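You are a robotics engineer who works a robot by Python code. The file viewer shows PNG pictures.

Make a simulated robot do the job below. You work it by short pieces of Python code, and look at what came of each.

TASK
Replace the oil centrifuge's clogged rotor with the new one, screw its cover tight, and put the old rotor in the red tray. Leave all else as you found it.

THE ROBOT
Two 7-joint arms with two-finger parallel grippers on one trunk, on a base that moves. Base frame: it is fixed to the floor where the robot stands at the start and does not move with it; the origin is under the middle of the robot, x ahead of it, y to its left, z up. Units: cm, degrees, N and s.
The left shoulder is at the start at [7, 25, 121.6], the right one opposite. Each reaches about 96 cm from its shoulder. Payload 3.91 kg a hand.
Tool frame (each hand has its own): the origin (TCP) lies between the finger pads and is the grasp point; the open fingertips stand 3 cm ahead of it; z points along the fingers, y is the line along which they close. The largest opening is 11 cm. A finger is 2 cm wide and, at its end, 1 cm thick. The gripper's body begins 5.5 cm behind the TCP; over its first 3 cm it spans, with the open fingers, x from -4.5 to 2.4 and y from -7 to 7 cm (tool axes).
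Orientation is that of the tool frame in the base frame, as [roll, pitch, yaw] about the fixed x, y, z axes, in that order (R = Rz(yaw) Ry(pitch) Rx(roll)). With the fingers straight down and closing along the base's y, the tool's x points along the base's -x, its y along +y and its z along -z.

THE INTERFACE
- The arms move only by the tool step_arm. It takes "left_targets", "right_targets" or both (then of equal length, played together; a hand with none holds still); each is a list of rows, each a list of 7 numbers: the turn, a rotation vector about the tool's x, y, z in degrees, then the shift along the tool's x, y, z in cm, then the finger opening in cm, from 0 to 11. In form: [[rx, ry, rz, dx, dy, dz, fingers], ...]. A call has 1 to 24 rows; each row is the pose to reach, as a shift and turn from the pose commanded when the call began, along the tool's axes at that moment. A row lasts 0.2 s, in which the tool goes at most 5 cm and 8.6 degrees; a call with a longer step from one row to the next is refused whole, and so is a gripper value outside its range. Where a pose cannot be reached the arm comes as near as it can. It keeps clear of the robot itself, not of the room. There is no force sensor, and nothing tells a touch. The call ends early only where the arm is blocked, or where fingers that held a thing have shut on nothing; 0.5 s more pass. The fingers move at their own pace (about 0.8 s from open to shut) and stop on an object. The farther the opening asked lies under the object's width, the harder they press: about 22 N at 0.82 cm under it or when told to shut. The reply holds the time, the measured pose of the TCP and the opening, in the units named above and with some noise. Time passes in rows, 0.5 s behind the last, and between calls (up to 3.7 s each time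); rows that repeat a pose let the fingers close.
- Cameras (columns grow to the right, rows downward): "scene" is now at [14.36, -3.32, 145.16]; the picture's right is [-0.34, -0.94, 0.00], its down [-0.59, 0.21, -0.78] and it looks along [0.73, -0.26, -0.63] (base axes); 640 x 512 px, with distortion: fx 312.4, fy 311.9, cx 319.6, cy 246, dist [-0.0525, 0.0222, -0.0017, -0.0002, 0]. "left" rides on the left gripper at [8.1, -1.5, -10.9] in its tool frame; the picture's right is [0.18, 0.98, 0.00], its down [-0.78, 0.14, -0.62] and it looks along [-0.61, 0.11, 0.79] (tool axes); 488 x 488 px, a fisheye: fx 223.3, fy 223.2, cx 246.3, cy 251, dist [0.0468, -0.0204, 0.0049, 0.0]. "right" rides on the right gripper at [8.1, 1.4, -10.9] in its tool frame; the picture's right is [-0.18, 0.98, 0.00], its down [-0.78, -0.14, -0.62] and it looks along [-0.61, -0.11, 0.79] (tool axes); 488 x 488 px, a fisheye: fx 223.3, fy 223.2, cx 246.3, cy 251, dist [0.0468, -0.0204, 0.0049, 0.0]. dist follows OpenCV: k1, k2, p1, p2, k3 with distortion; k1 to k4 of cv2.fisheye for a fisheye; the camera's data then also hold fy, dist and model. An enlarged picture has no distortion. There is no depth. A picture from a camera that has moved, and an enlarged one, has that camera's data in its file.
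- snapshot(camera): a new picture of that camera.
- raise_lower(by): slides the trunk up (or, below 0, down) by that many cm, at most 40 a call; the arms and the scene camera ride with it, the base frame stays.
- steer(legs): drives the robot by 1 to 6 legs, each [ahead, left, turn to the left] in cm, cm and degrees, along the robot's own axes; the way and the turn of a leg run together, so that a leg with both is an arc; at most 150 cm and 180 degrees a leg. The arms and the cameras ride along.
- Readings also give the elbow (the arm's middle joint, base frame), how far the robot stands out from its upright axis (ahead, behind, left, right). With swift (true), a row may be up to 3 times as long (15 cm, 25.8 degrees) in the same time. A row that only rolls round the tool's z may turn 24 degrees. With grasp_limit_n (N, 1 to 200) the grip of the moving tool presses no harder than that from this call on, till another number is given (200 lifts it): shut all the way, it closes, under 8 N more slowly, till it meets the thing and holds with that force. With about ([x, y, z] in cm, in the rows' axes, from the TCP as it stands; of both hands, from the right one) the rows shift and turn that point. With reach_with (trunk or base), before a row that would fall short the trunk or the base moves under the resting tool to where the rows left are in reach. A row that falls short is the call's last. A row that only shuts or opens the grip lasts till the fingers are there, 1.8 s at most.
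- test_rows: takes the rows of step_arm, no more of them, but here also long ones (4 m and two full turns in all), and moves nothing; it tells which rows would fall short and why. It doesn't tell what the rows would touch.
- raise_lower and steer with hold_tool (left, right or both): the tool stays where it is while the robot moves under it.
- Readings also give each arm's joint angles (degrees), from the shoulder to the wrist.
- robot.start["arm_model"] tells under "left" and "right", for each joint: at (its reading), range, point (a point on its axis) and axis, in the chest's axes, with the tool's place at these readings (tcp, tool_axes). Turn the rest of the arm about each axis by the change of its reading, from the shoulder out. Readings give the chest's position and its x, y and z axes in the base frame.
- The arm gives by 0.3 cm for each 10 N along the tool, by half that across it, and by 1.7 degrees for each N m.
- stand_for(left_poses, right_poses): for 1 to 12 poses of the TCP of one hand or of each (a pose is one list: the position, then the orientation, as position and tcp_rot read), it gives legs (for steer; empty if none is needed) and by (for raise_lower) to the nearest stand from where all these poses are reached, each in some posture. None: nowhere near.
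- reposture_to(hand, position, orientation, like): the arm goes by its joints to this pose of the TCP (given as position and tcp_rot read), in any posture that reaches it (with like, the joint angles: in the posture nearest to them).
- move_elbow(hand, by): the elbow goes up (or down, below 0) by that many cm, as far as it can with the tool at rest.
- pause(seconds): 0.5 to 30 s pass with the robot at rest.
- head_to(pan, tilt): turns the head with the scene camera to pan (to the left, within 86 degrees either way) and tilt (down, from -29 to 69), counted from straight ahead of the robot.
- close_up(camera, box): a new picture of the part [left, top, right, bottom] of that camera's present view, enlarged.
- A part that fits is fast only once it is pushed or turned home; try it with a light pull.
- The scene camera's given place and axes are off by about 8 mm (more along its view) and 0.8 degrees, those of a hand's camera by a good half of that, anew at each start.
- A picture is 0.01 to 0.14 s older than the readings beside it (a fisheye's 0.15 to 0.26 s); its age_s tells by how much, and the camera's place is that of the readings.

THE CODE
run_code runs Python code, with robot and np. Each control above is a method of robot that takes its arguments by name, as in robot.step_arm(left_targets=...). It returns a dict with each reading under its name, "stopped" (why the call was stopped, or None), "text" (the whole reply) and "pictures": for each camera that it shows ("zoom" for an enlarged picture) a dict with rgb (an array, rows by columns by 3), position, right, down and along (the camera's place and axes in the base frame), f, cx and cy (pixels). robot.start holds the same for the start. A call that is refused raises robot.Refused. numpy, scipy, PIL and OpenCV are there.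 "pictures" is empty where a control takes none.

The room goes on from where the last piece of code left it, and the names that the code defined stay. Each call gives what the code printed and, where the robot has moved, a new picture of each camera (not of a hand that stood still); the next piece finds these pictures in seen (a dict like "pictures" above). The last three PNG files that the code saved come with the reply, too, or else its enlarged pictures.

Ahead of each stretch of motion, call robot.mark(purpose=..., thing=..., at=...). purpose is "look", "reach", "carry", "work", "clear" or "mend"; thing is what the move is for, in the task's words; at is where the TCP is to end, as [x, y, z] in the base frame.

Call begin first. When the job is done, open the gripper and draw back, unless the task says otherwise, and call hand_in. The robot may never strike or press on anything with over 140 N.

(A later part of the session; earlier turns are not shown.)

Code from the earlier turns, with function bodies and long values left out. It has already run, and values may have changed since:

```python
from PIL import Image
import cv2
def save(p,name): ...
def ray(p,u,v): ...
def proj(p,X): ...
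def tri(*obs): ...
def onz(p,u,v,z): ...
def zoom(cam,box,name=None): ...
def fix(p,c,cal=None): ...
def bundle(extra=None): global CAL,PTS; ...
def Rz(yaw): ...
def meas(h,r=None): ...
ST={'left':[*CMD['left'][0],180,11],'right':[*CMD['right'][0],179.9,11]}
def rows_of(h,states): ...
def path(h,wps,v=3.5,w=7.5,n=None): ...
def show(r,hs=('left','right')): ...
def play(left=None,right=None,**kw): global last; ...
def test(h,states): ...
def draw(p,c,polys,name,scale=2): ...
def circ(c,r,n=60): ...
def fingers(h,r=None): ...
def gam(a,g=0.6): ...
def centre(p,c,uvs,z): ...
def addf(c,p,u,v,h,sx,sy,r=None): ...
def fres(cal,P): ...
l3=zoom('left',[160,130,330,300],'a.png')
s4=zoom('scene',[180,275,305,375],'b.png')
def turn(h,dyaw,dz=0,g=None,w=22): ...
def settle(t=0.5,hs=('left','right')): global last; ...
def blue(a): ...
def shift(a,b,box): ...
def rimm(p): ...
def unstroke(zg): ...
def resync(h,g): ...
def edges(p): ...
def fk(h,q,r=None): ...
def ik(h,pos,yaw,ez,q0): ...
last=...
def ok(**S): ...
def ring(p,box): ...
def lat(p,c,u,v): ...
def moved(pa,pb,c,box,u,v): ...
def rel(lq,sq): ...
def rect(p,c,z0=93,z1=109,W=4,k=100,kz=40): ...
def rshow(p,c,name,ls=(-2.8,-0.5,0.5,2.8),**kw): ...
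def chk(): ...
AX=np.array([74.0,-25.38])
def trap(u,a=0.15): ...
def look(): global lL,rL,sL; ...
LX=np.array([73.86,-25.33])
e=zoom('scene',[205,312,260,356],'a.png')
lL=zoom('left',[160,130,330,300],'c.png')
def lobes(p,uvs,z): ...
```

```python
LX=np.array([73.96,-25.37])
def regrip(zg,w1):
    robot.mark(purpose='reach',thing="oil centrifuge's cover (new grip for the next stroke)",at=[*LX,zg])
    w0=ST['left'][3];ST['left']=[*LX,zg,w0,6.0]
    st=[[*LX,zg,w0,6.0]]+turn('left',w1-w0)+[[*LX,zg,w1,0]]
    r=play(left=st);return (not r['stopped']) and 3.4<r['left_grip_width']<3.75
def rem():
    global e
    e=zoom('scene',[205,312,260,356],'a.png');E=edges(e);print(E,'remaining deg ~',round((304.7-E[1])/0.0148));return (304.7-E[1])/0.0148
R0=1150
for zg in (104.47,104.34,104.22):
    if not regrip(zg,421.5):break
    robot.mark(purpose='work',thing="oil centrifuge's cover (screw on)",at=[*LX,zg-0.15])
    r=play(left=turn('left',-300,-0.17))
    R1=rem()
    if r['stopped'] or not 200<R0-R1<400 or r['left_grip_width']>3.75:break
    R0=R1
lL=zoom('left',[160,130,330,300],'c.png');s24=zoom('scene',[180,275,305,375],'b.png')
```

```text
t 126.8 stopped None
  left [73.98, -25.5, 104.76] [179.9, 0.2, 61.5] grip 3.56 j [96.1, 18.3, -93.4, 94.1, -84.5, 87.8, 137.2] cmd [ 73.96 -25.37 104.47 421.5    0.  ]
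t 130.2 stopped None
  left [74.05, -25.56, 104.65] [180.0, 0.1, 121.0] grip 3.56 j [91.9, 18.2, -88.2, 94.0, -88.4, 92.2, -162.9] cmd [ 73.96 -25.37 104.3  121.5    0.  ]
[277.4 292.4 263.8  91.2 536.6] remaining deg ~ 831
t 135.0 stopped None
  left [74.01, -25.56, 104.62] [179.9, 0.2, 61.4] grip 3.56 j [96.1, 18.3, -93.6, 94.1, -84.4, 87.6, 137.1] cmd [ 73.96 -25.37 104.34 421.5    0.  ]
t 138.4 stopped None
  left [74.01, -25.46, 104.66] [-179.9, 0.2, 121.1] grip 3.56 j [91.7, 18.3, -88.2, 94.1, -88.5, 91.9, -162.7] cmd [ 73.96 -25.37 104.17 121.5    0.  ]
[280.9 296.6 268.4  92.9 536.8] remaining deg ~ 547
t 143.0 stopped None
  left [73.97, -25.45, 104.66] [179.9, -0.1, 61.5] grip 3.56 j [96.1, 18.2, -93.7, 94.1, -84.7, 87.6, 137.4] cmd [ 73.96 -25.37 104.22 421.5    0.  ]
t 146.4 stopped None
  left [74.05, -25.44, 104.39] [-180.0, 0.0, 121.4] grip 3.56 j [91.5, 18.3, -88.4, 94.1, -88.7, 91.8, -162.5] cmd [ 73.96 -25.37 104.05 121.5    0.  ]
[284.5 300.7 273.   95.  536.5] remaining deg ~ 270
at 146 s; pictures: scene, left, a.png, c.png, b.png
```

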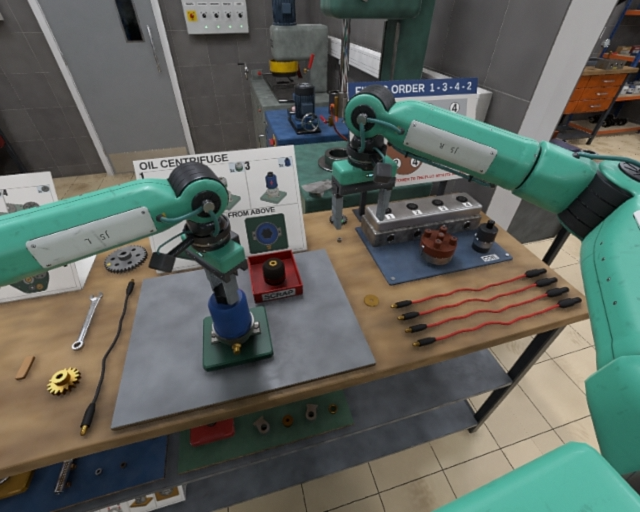

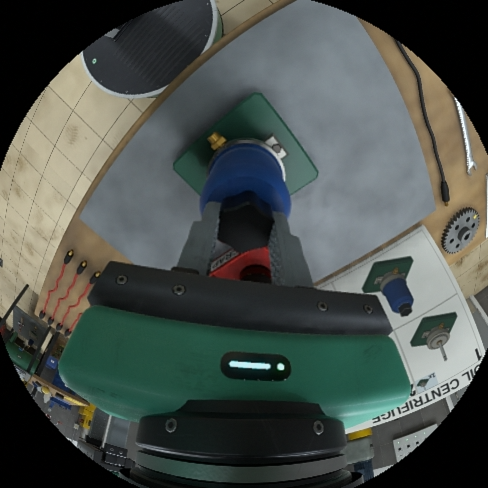

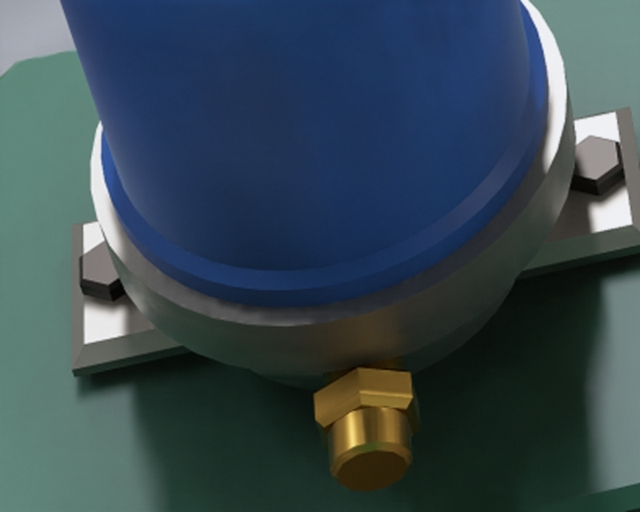

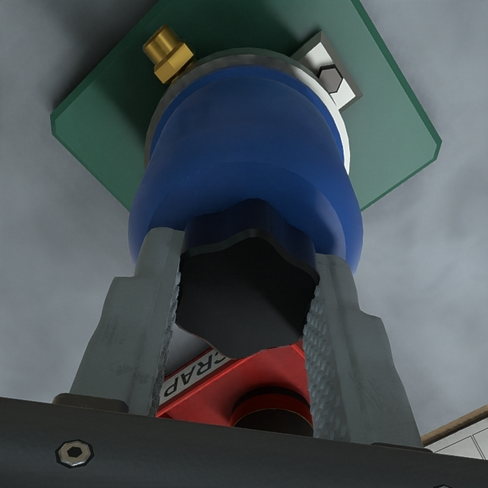

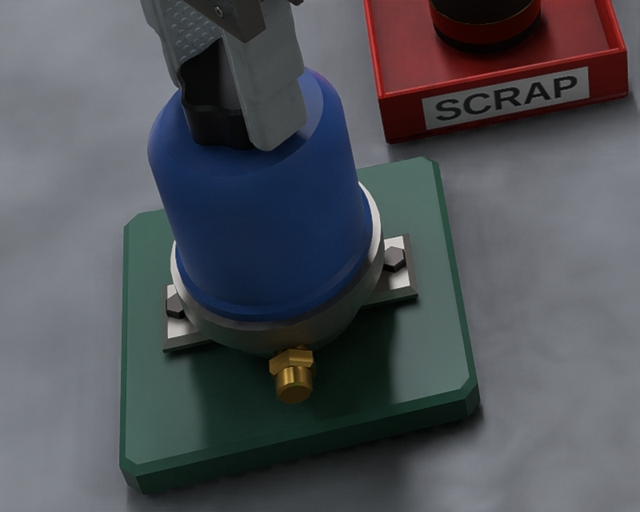

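```python
def ylag(): return ((last['left_tcp_rot'][2]-ST['left'][3]+180)%360)-180
if regrip(103.9,421.5):
    robot.mark(purpose='work',thing="oil centrifuge's cover (screw tight)",at=[*LX,104.0])
    st=turn('left',-205,-0.09);s=st[-1]
    st+=[[s[0],s[1],s[2]-0.002*k,s[3]-7.5*k,0] for k in range(1,7)]
    r=play(left=st);print('yaw lag',ylag());rem()
lL=zoom('left',[160,130,330,300],'c.png');s24=zoom('scene',[180,275,305,375],'b.png')
```

```text
t 150.7 stopped None
  left [73.8, -25.46, 104.2] [179.8, 0.1, 61.4] grip 3.56 j [94.8, 18.4, -92.8, 94.2, -85.8, 88.1, 137.2] cmd [ 73.96 -25.37 103.9  421.5    0.  ]
t 154.6 stopped None
  left [74.16, -25.39, 104.21] [-179.8, 0.2, 172.6] grip 3.76 j [91.8, 18.4, -89.2, 94.1, -88.6, 90.9, -111.5] cmd [ 73.96 -25.37 103.8  171.5    0.  ]
yaw lag 1.0999999999999943
[287.4 304.3 277.2  95.1 536.6] remaining deg ~ 27
at 155 s; pictures: scene, left, a.png, c.png, b.png
```

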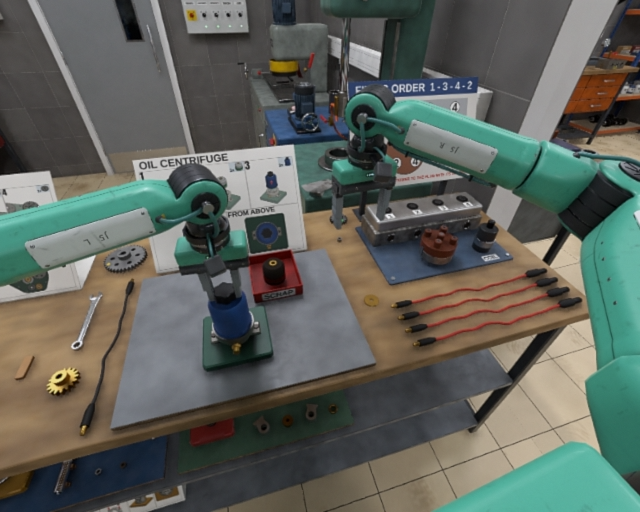

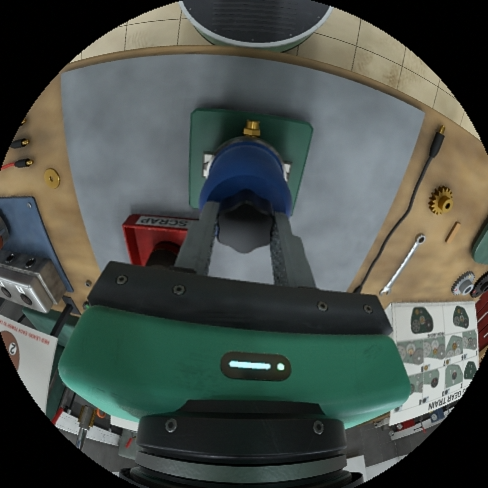

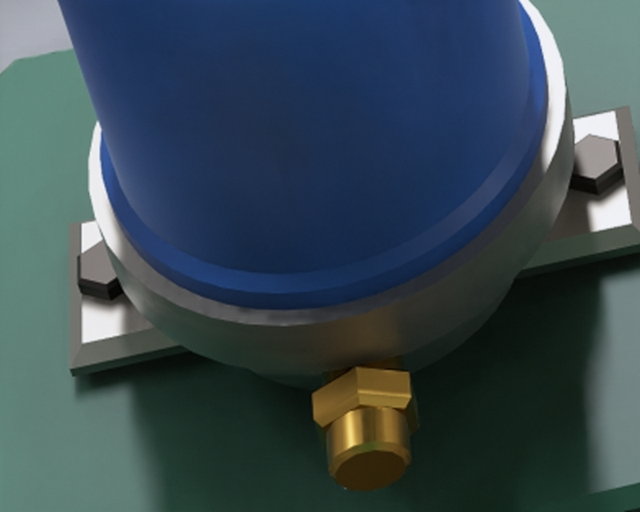

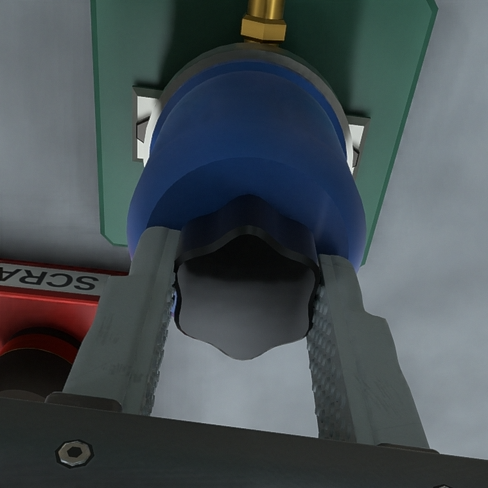

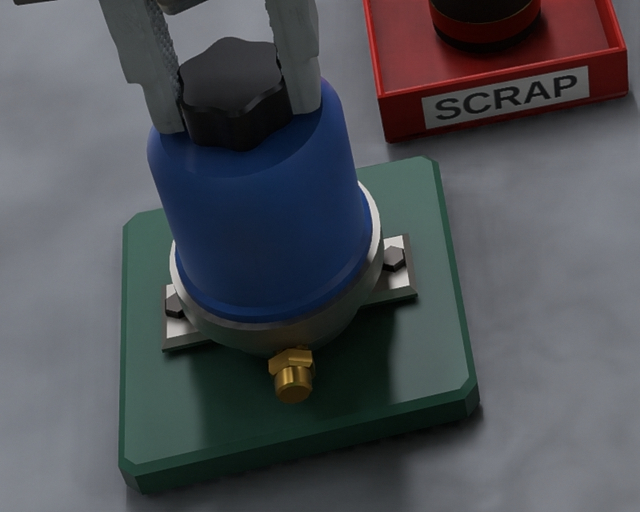

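```python
k0=zoom('scene',[200,275,255,319])
s=ST['left'];r=play(left=[[*s[:3],s[3]-a,0] for a in (2.5,5,7)]);settle(hs=('left',));print('yaw lag',ylag());rem()
k1=zoom('scene',[200,275,255,319]);Image.fromarray(gam(np.hstack([k0['rgb'],k1['rgb']]))).save('b.png')
s25=zoom('scene',[180,275,305,375])
def crop(p): 
    s=shift(s4['rgb'],p['rgb'],(262,345,320,410));a=cv2.warpAffine(p['rgb'],np.float32([[1,0,-s[0]],[0,1,-s[1]]]),(640,512));return cv2.resize(a[230:410,160:400],None,fx=2.6,fy=2.6,interpolation=cv2.INTER_CUBIC)
Image.fromarray(np.hstack([crop(s4),crop(s25)])).save('c.png')
for p in(s4,s25):
    a=crop(p).astype(np.float32);D=cv2.GaussianBlur(a[...,2]-a[...,0],(0,0),1.5)[230:280,250:330].mean(1);g=-np.diff(D);i=g.argmax();w=g[i-4:i+5];print(230+(w*np.arange(i-4,i+5)).sum()/w.sum())
```

```text
t 155.5 stopped None
  left [74.2, -25.53, 104.08] [179.9, 0.6, 165.0] grip 3.93 j [91.8, 18.3, -89.2, 94.2, -89.0, 90.9, -118.8] cmd [ 73.96 -25.37 103.8  164.5    0.  ]
t 156.0 stopped None
  left [74.2, -25.53, 104.08] [179.9, 0.6, 165.0] grip 3.92 j [91.8, 18.3, -89.2, 94.2, -89.0, 90.9, -118.9] cmd [ 73.96 -25.37 103.8  164.5    0.  ]
yaw lag 0.5
[287.2 304.  276.9  95.1 537. ] remaining deg ~ 47
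246.970798252577
246.95294864061879
at 156 s; pictures: scene, left, a.png, b.png, c.png
```

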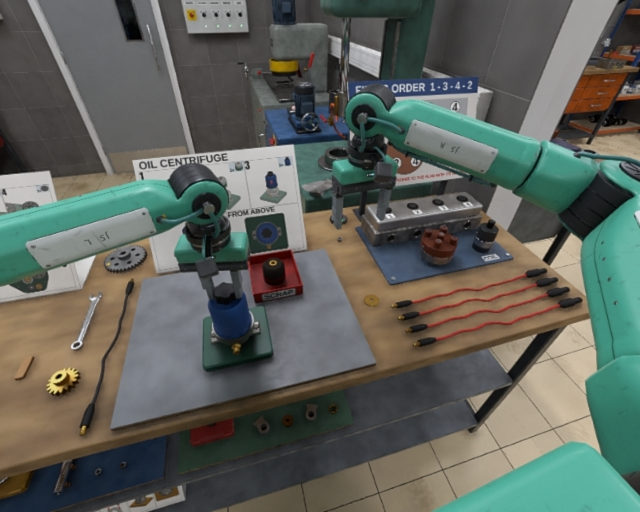

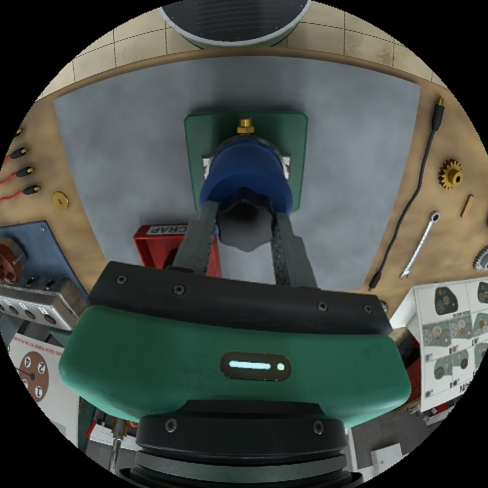

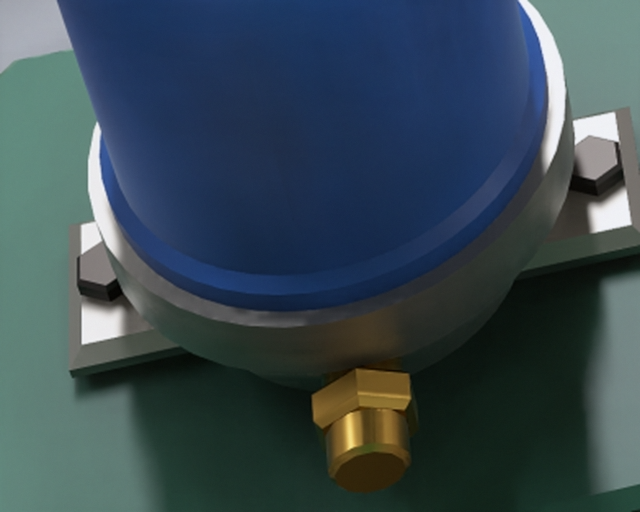

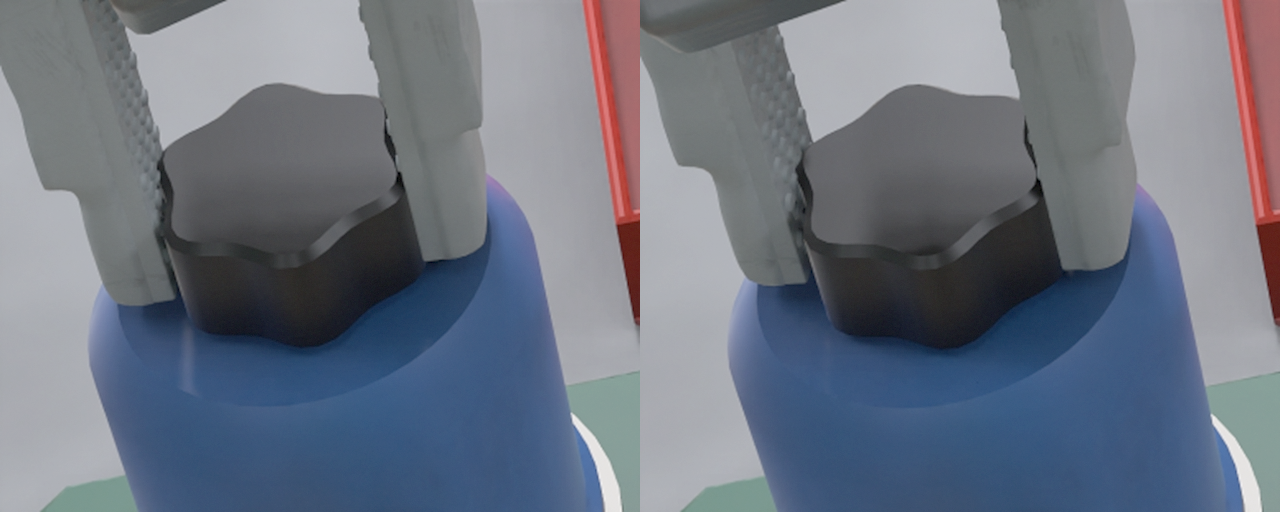

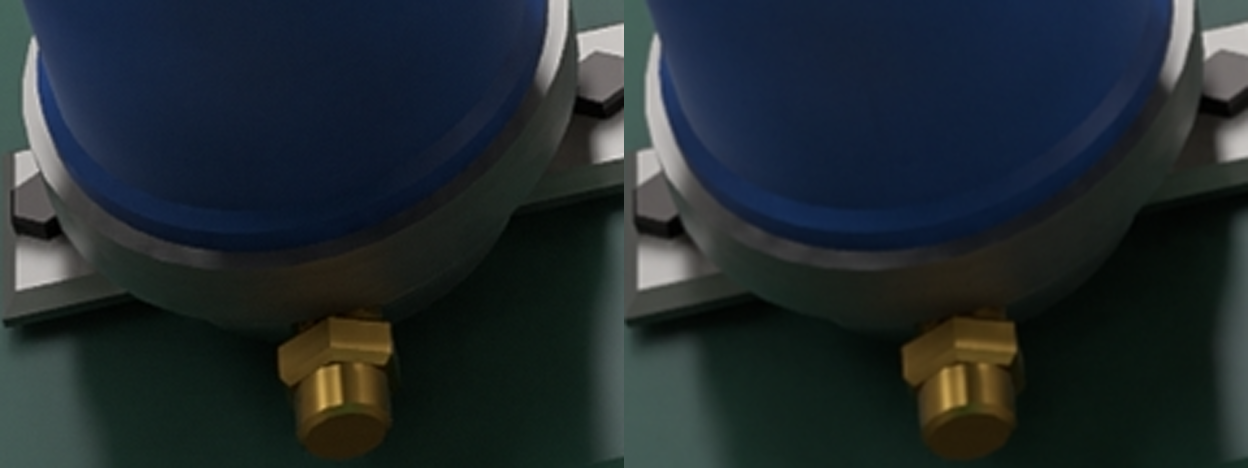

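```python
robot.mark(purpose='clear',thing="oil centrifuge's cover",at=[66,-12,117])
s=ST['left'];st=[[*LX,104.0,s[3],7.0]];ST['left']=st[0]
st+=path('left',[[*LX,109,s[3],8],[66,-12,117,178,9]],n=10);ST['left']=s
ok(left=st);r=play(left=st)
sF=zoom('scene',[170,240,330,375],'a.png');rem_=edges(zoom('scene',[205,312,260,356]));print(rem_)
rF=zoom('right',[310,70,480,245],'b.png');kF=zoom('scene',[200,275,255,319],'c.png')
```

```text
t 158.7 stopped None
  left [66.04, -11.88, 117.19] [-179.7, 0.4, 177.9] grip 8.85 j [102.4, 38.9, -80.4, 113.6, -74.4, 101.3, -104.8] cmd [ 66. -12. 117. 178.   9.]
[287.3 304.1 277.   95.4 536.7]
at 159 s; pictures: scene, left, a.png, b.png, c.png
```

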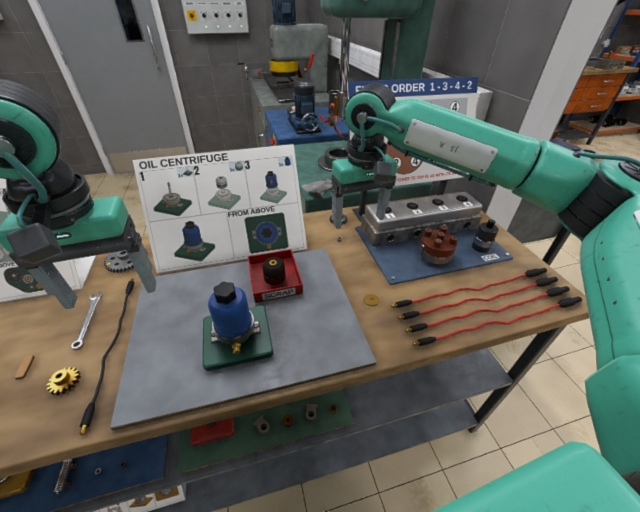

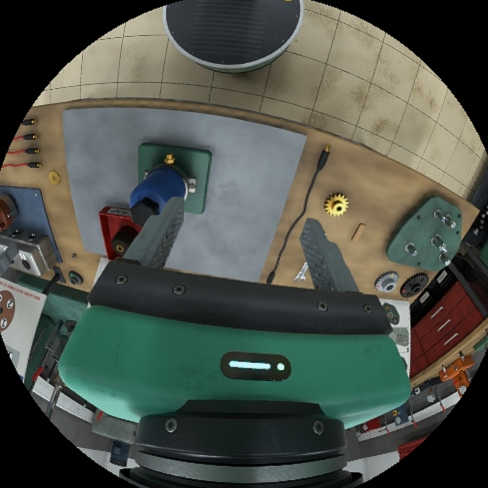

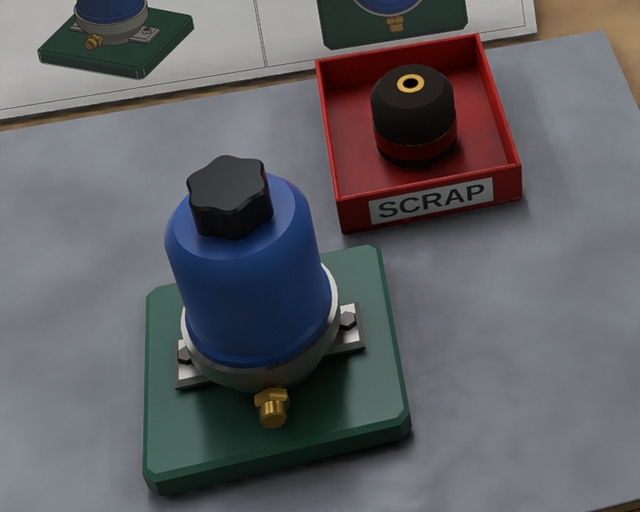

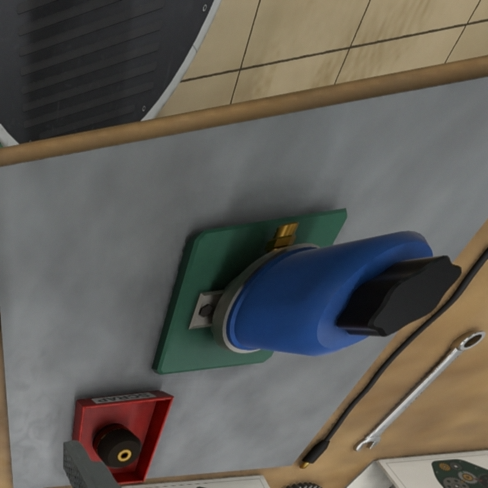

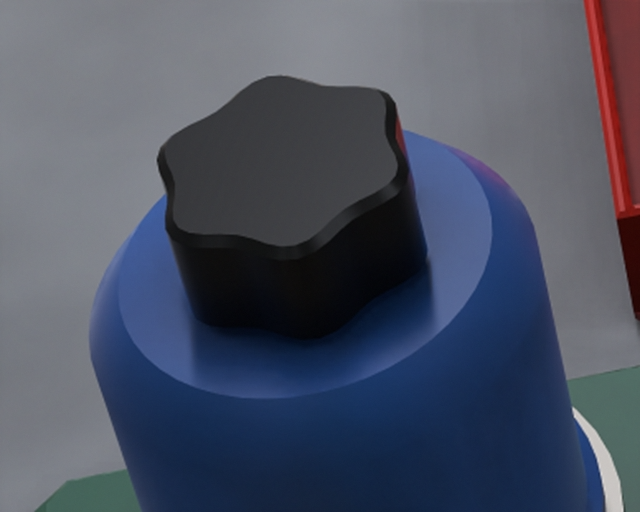

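Request:
hand_in()

```text
Handed in.
```

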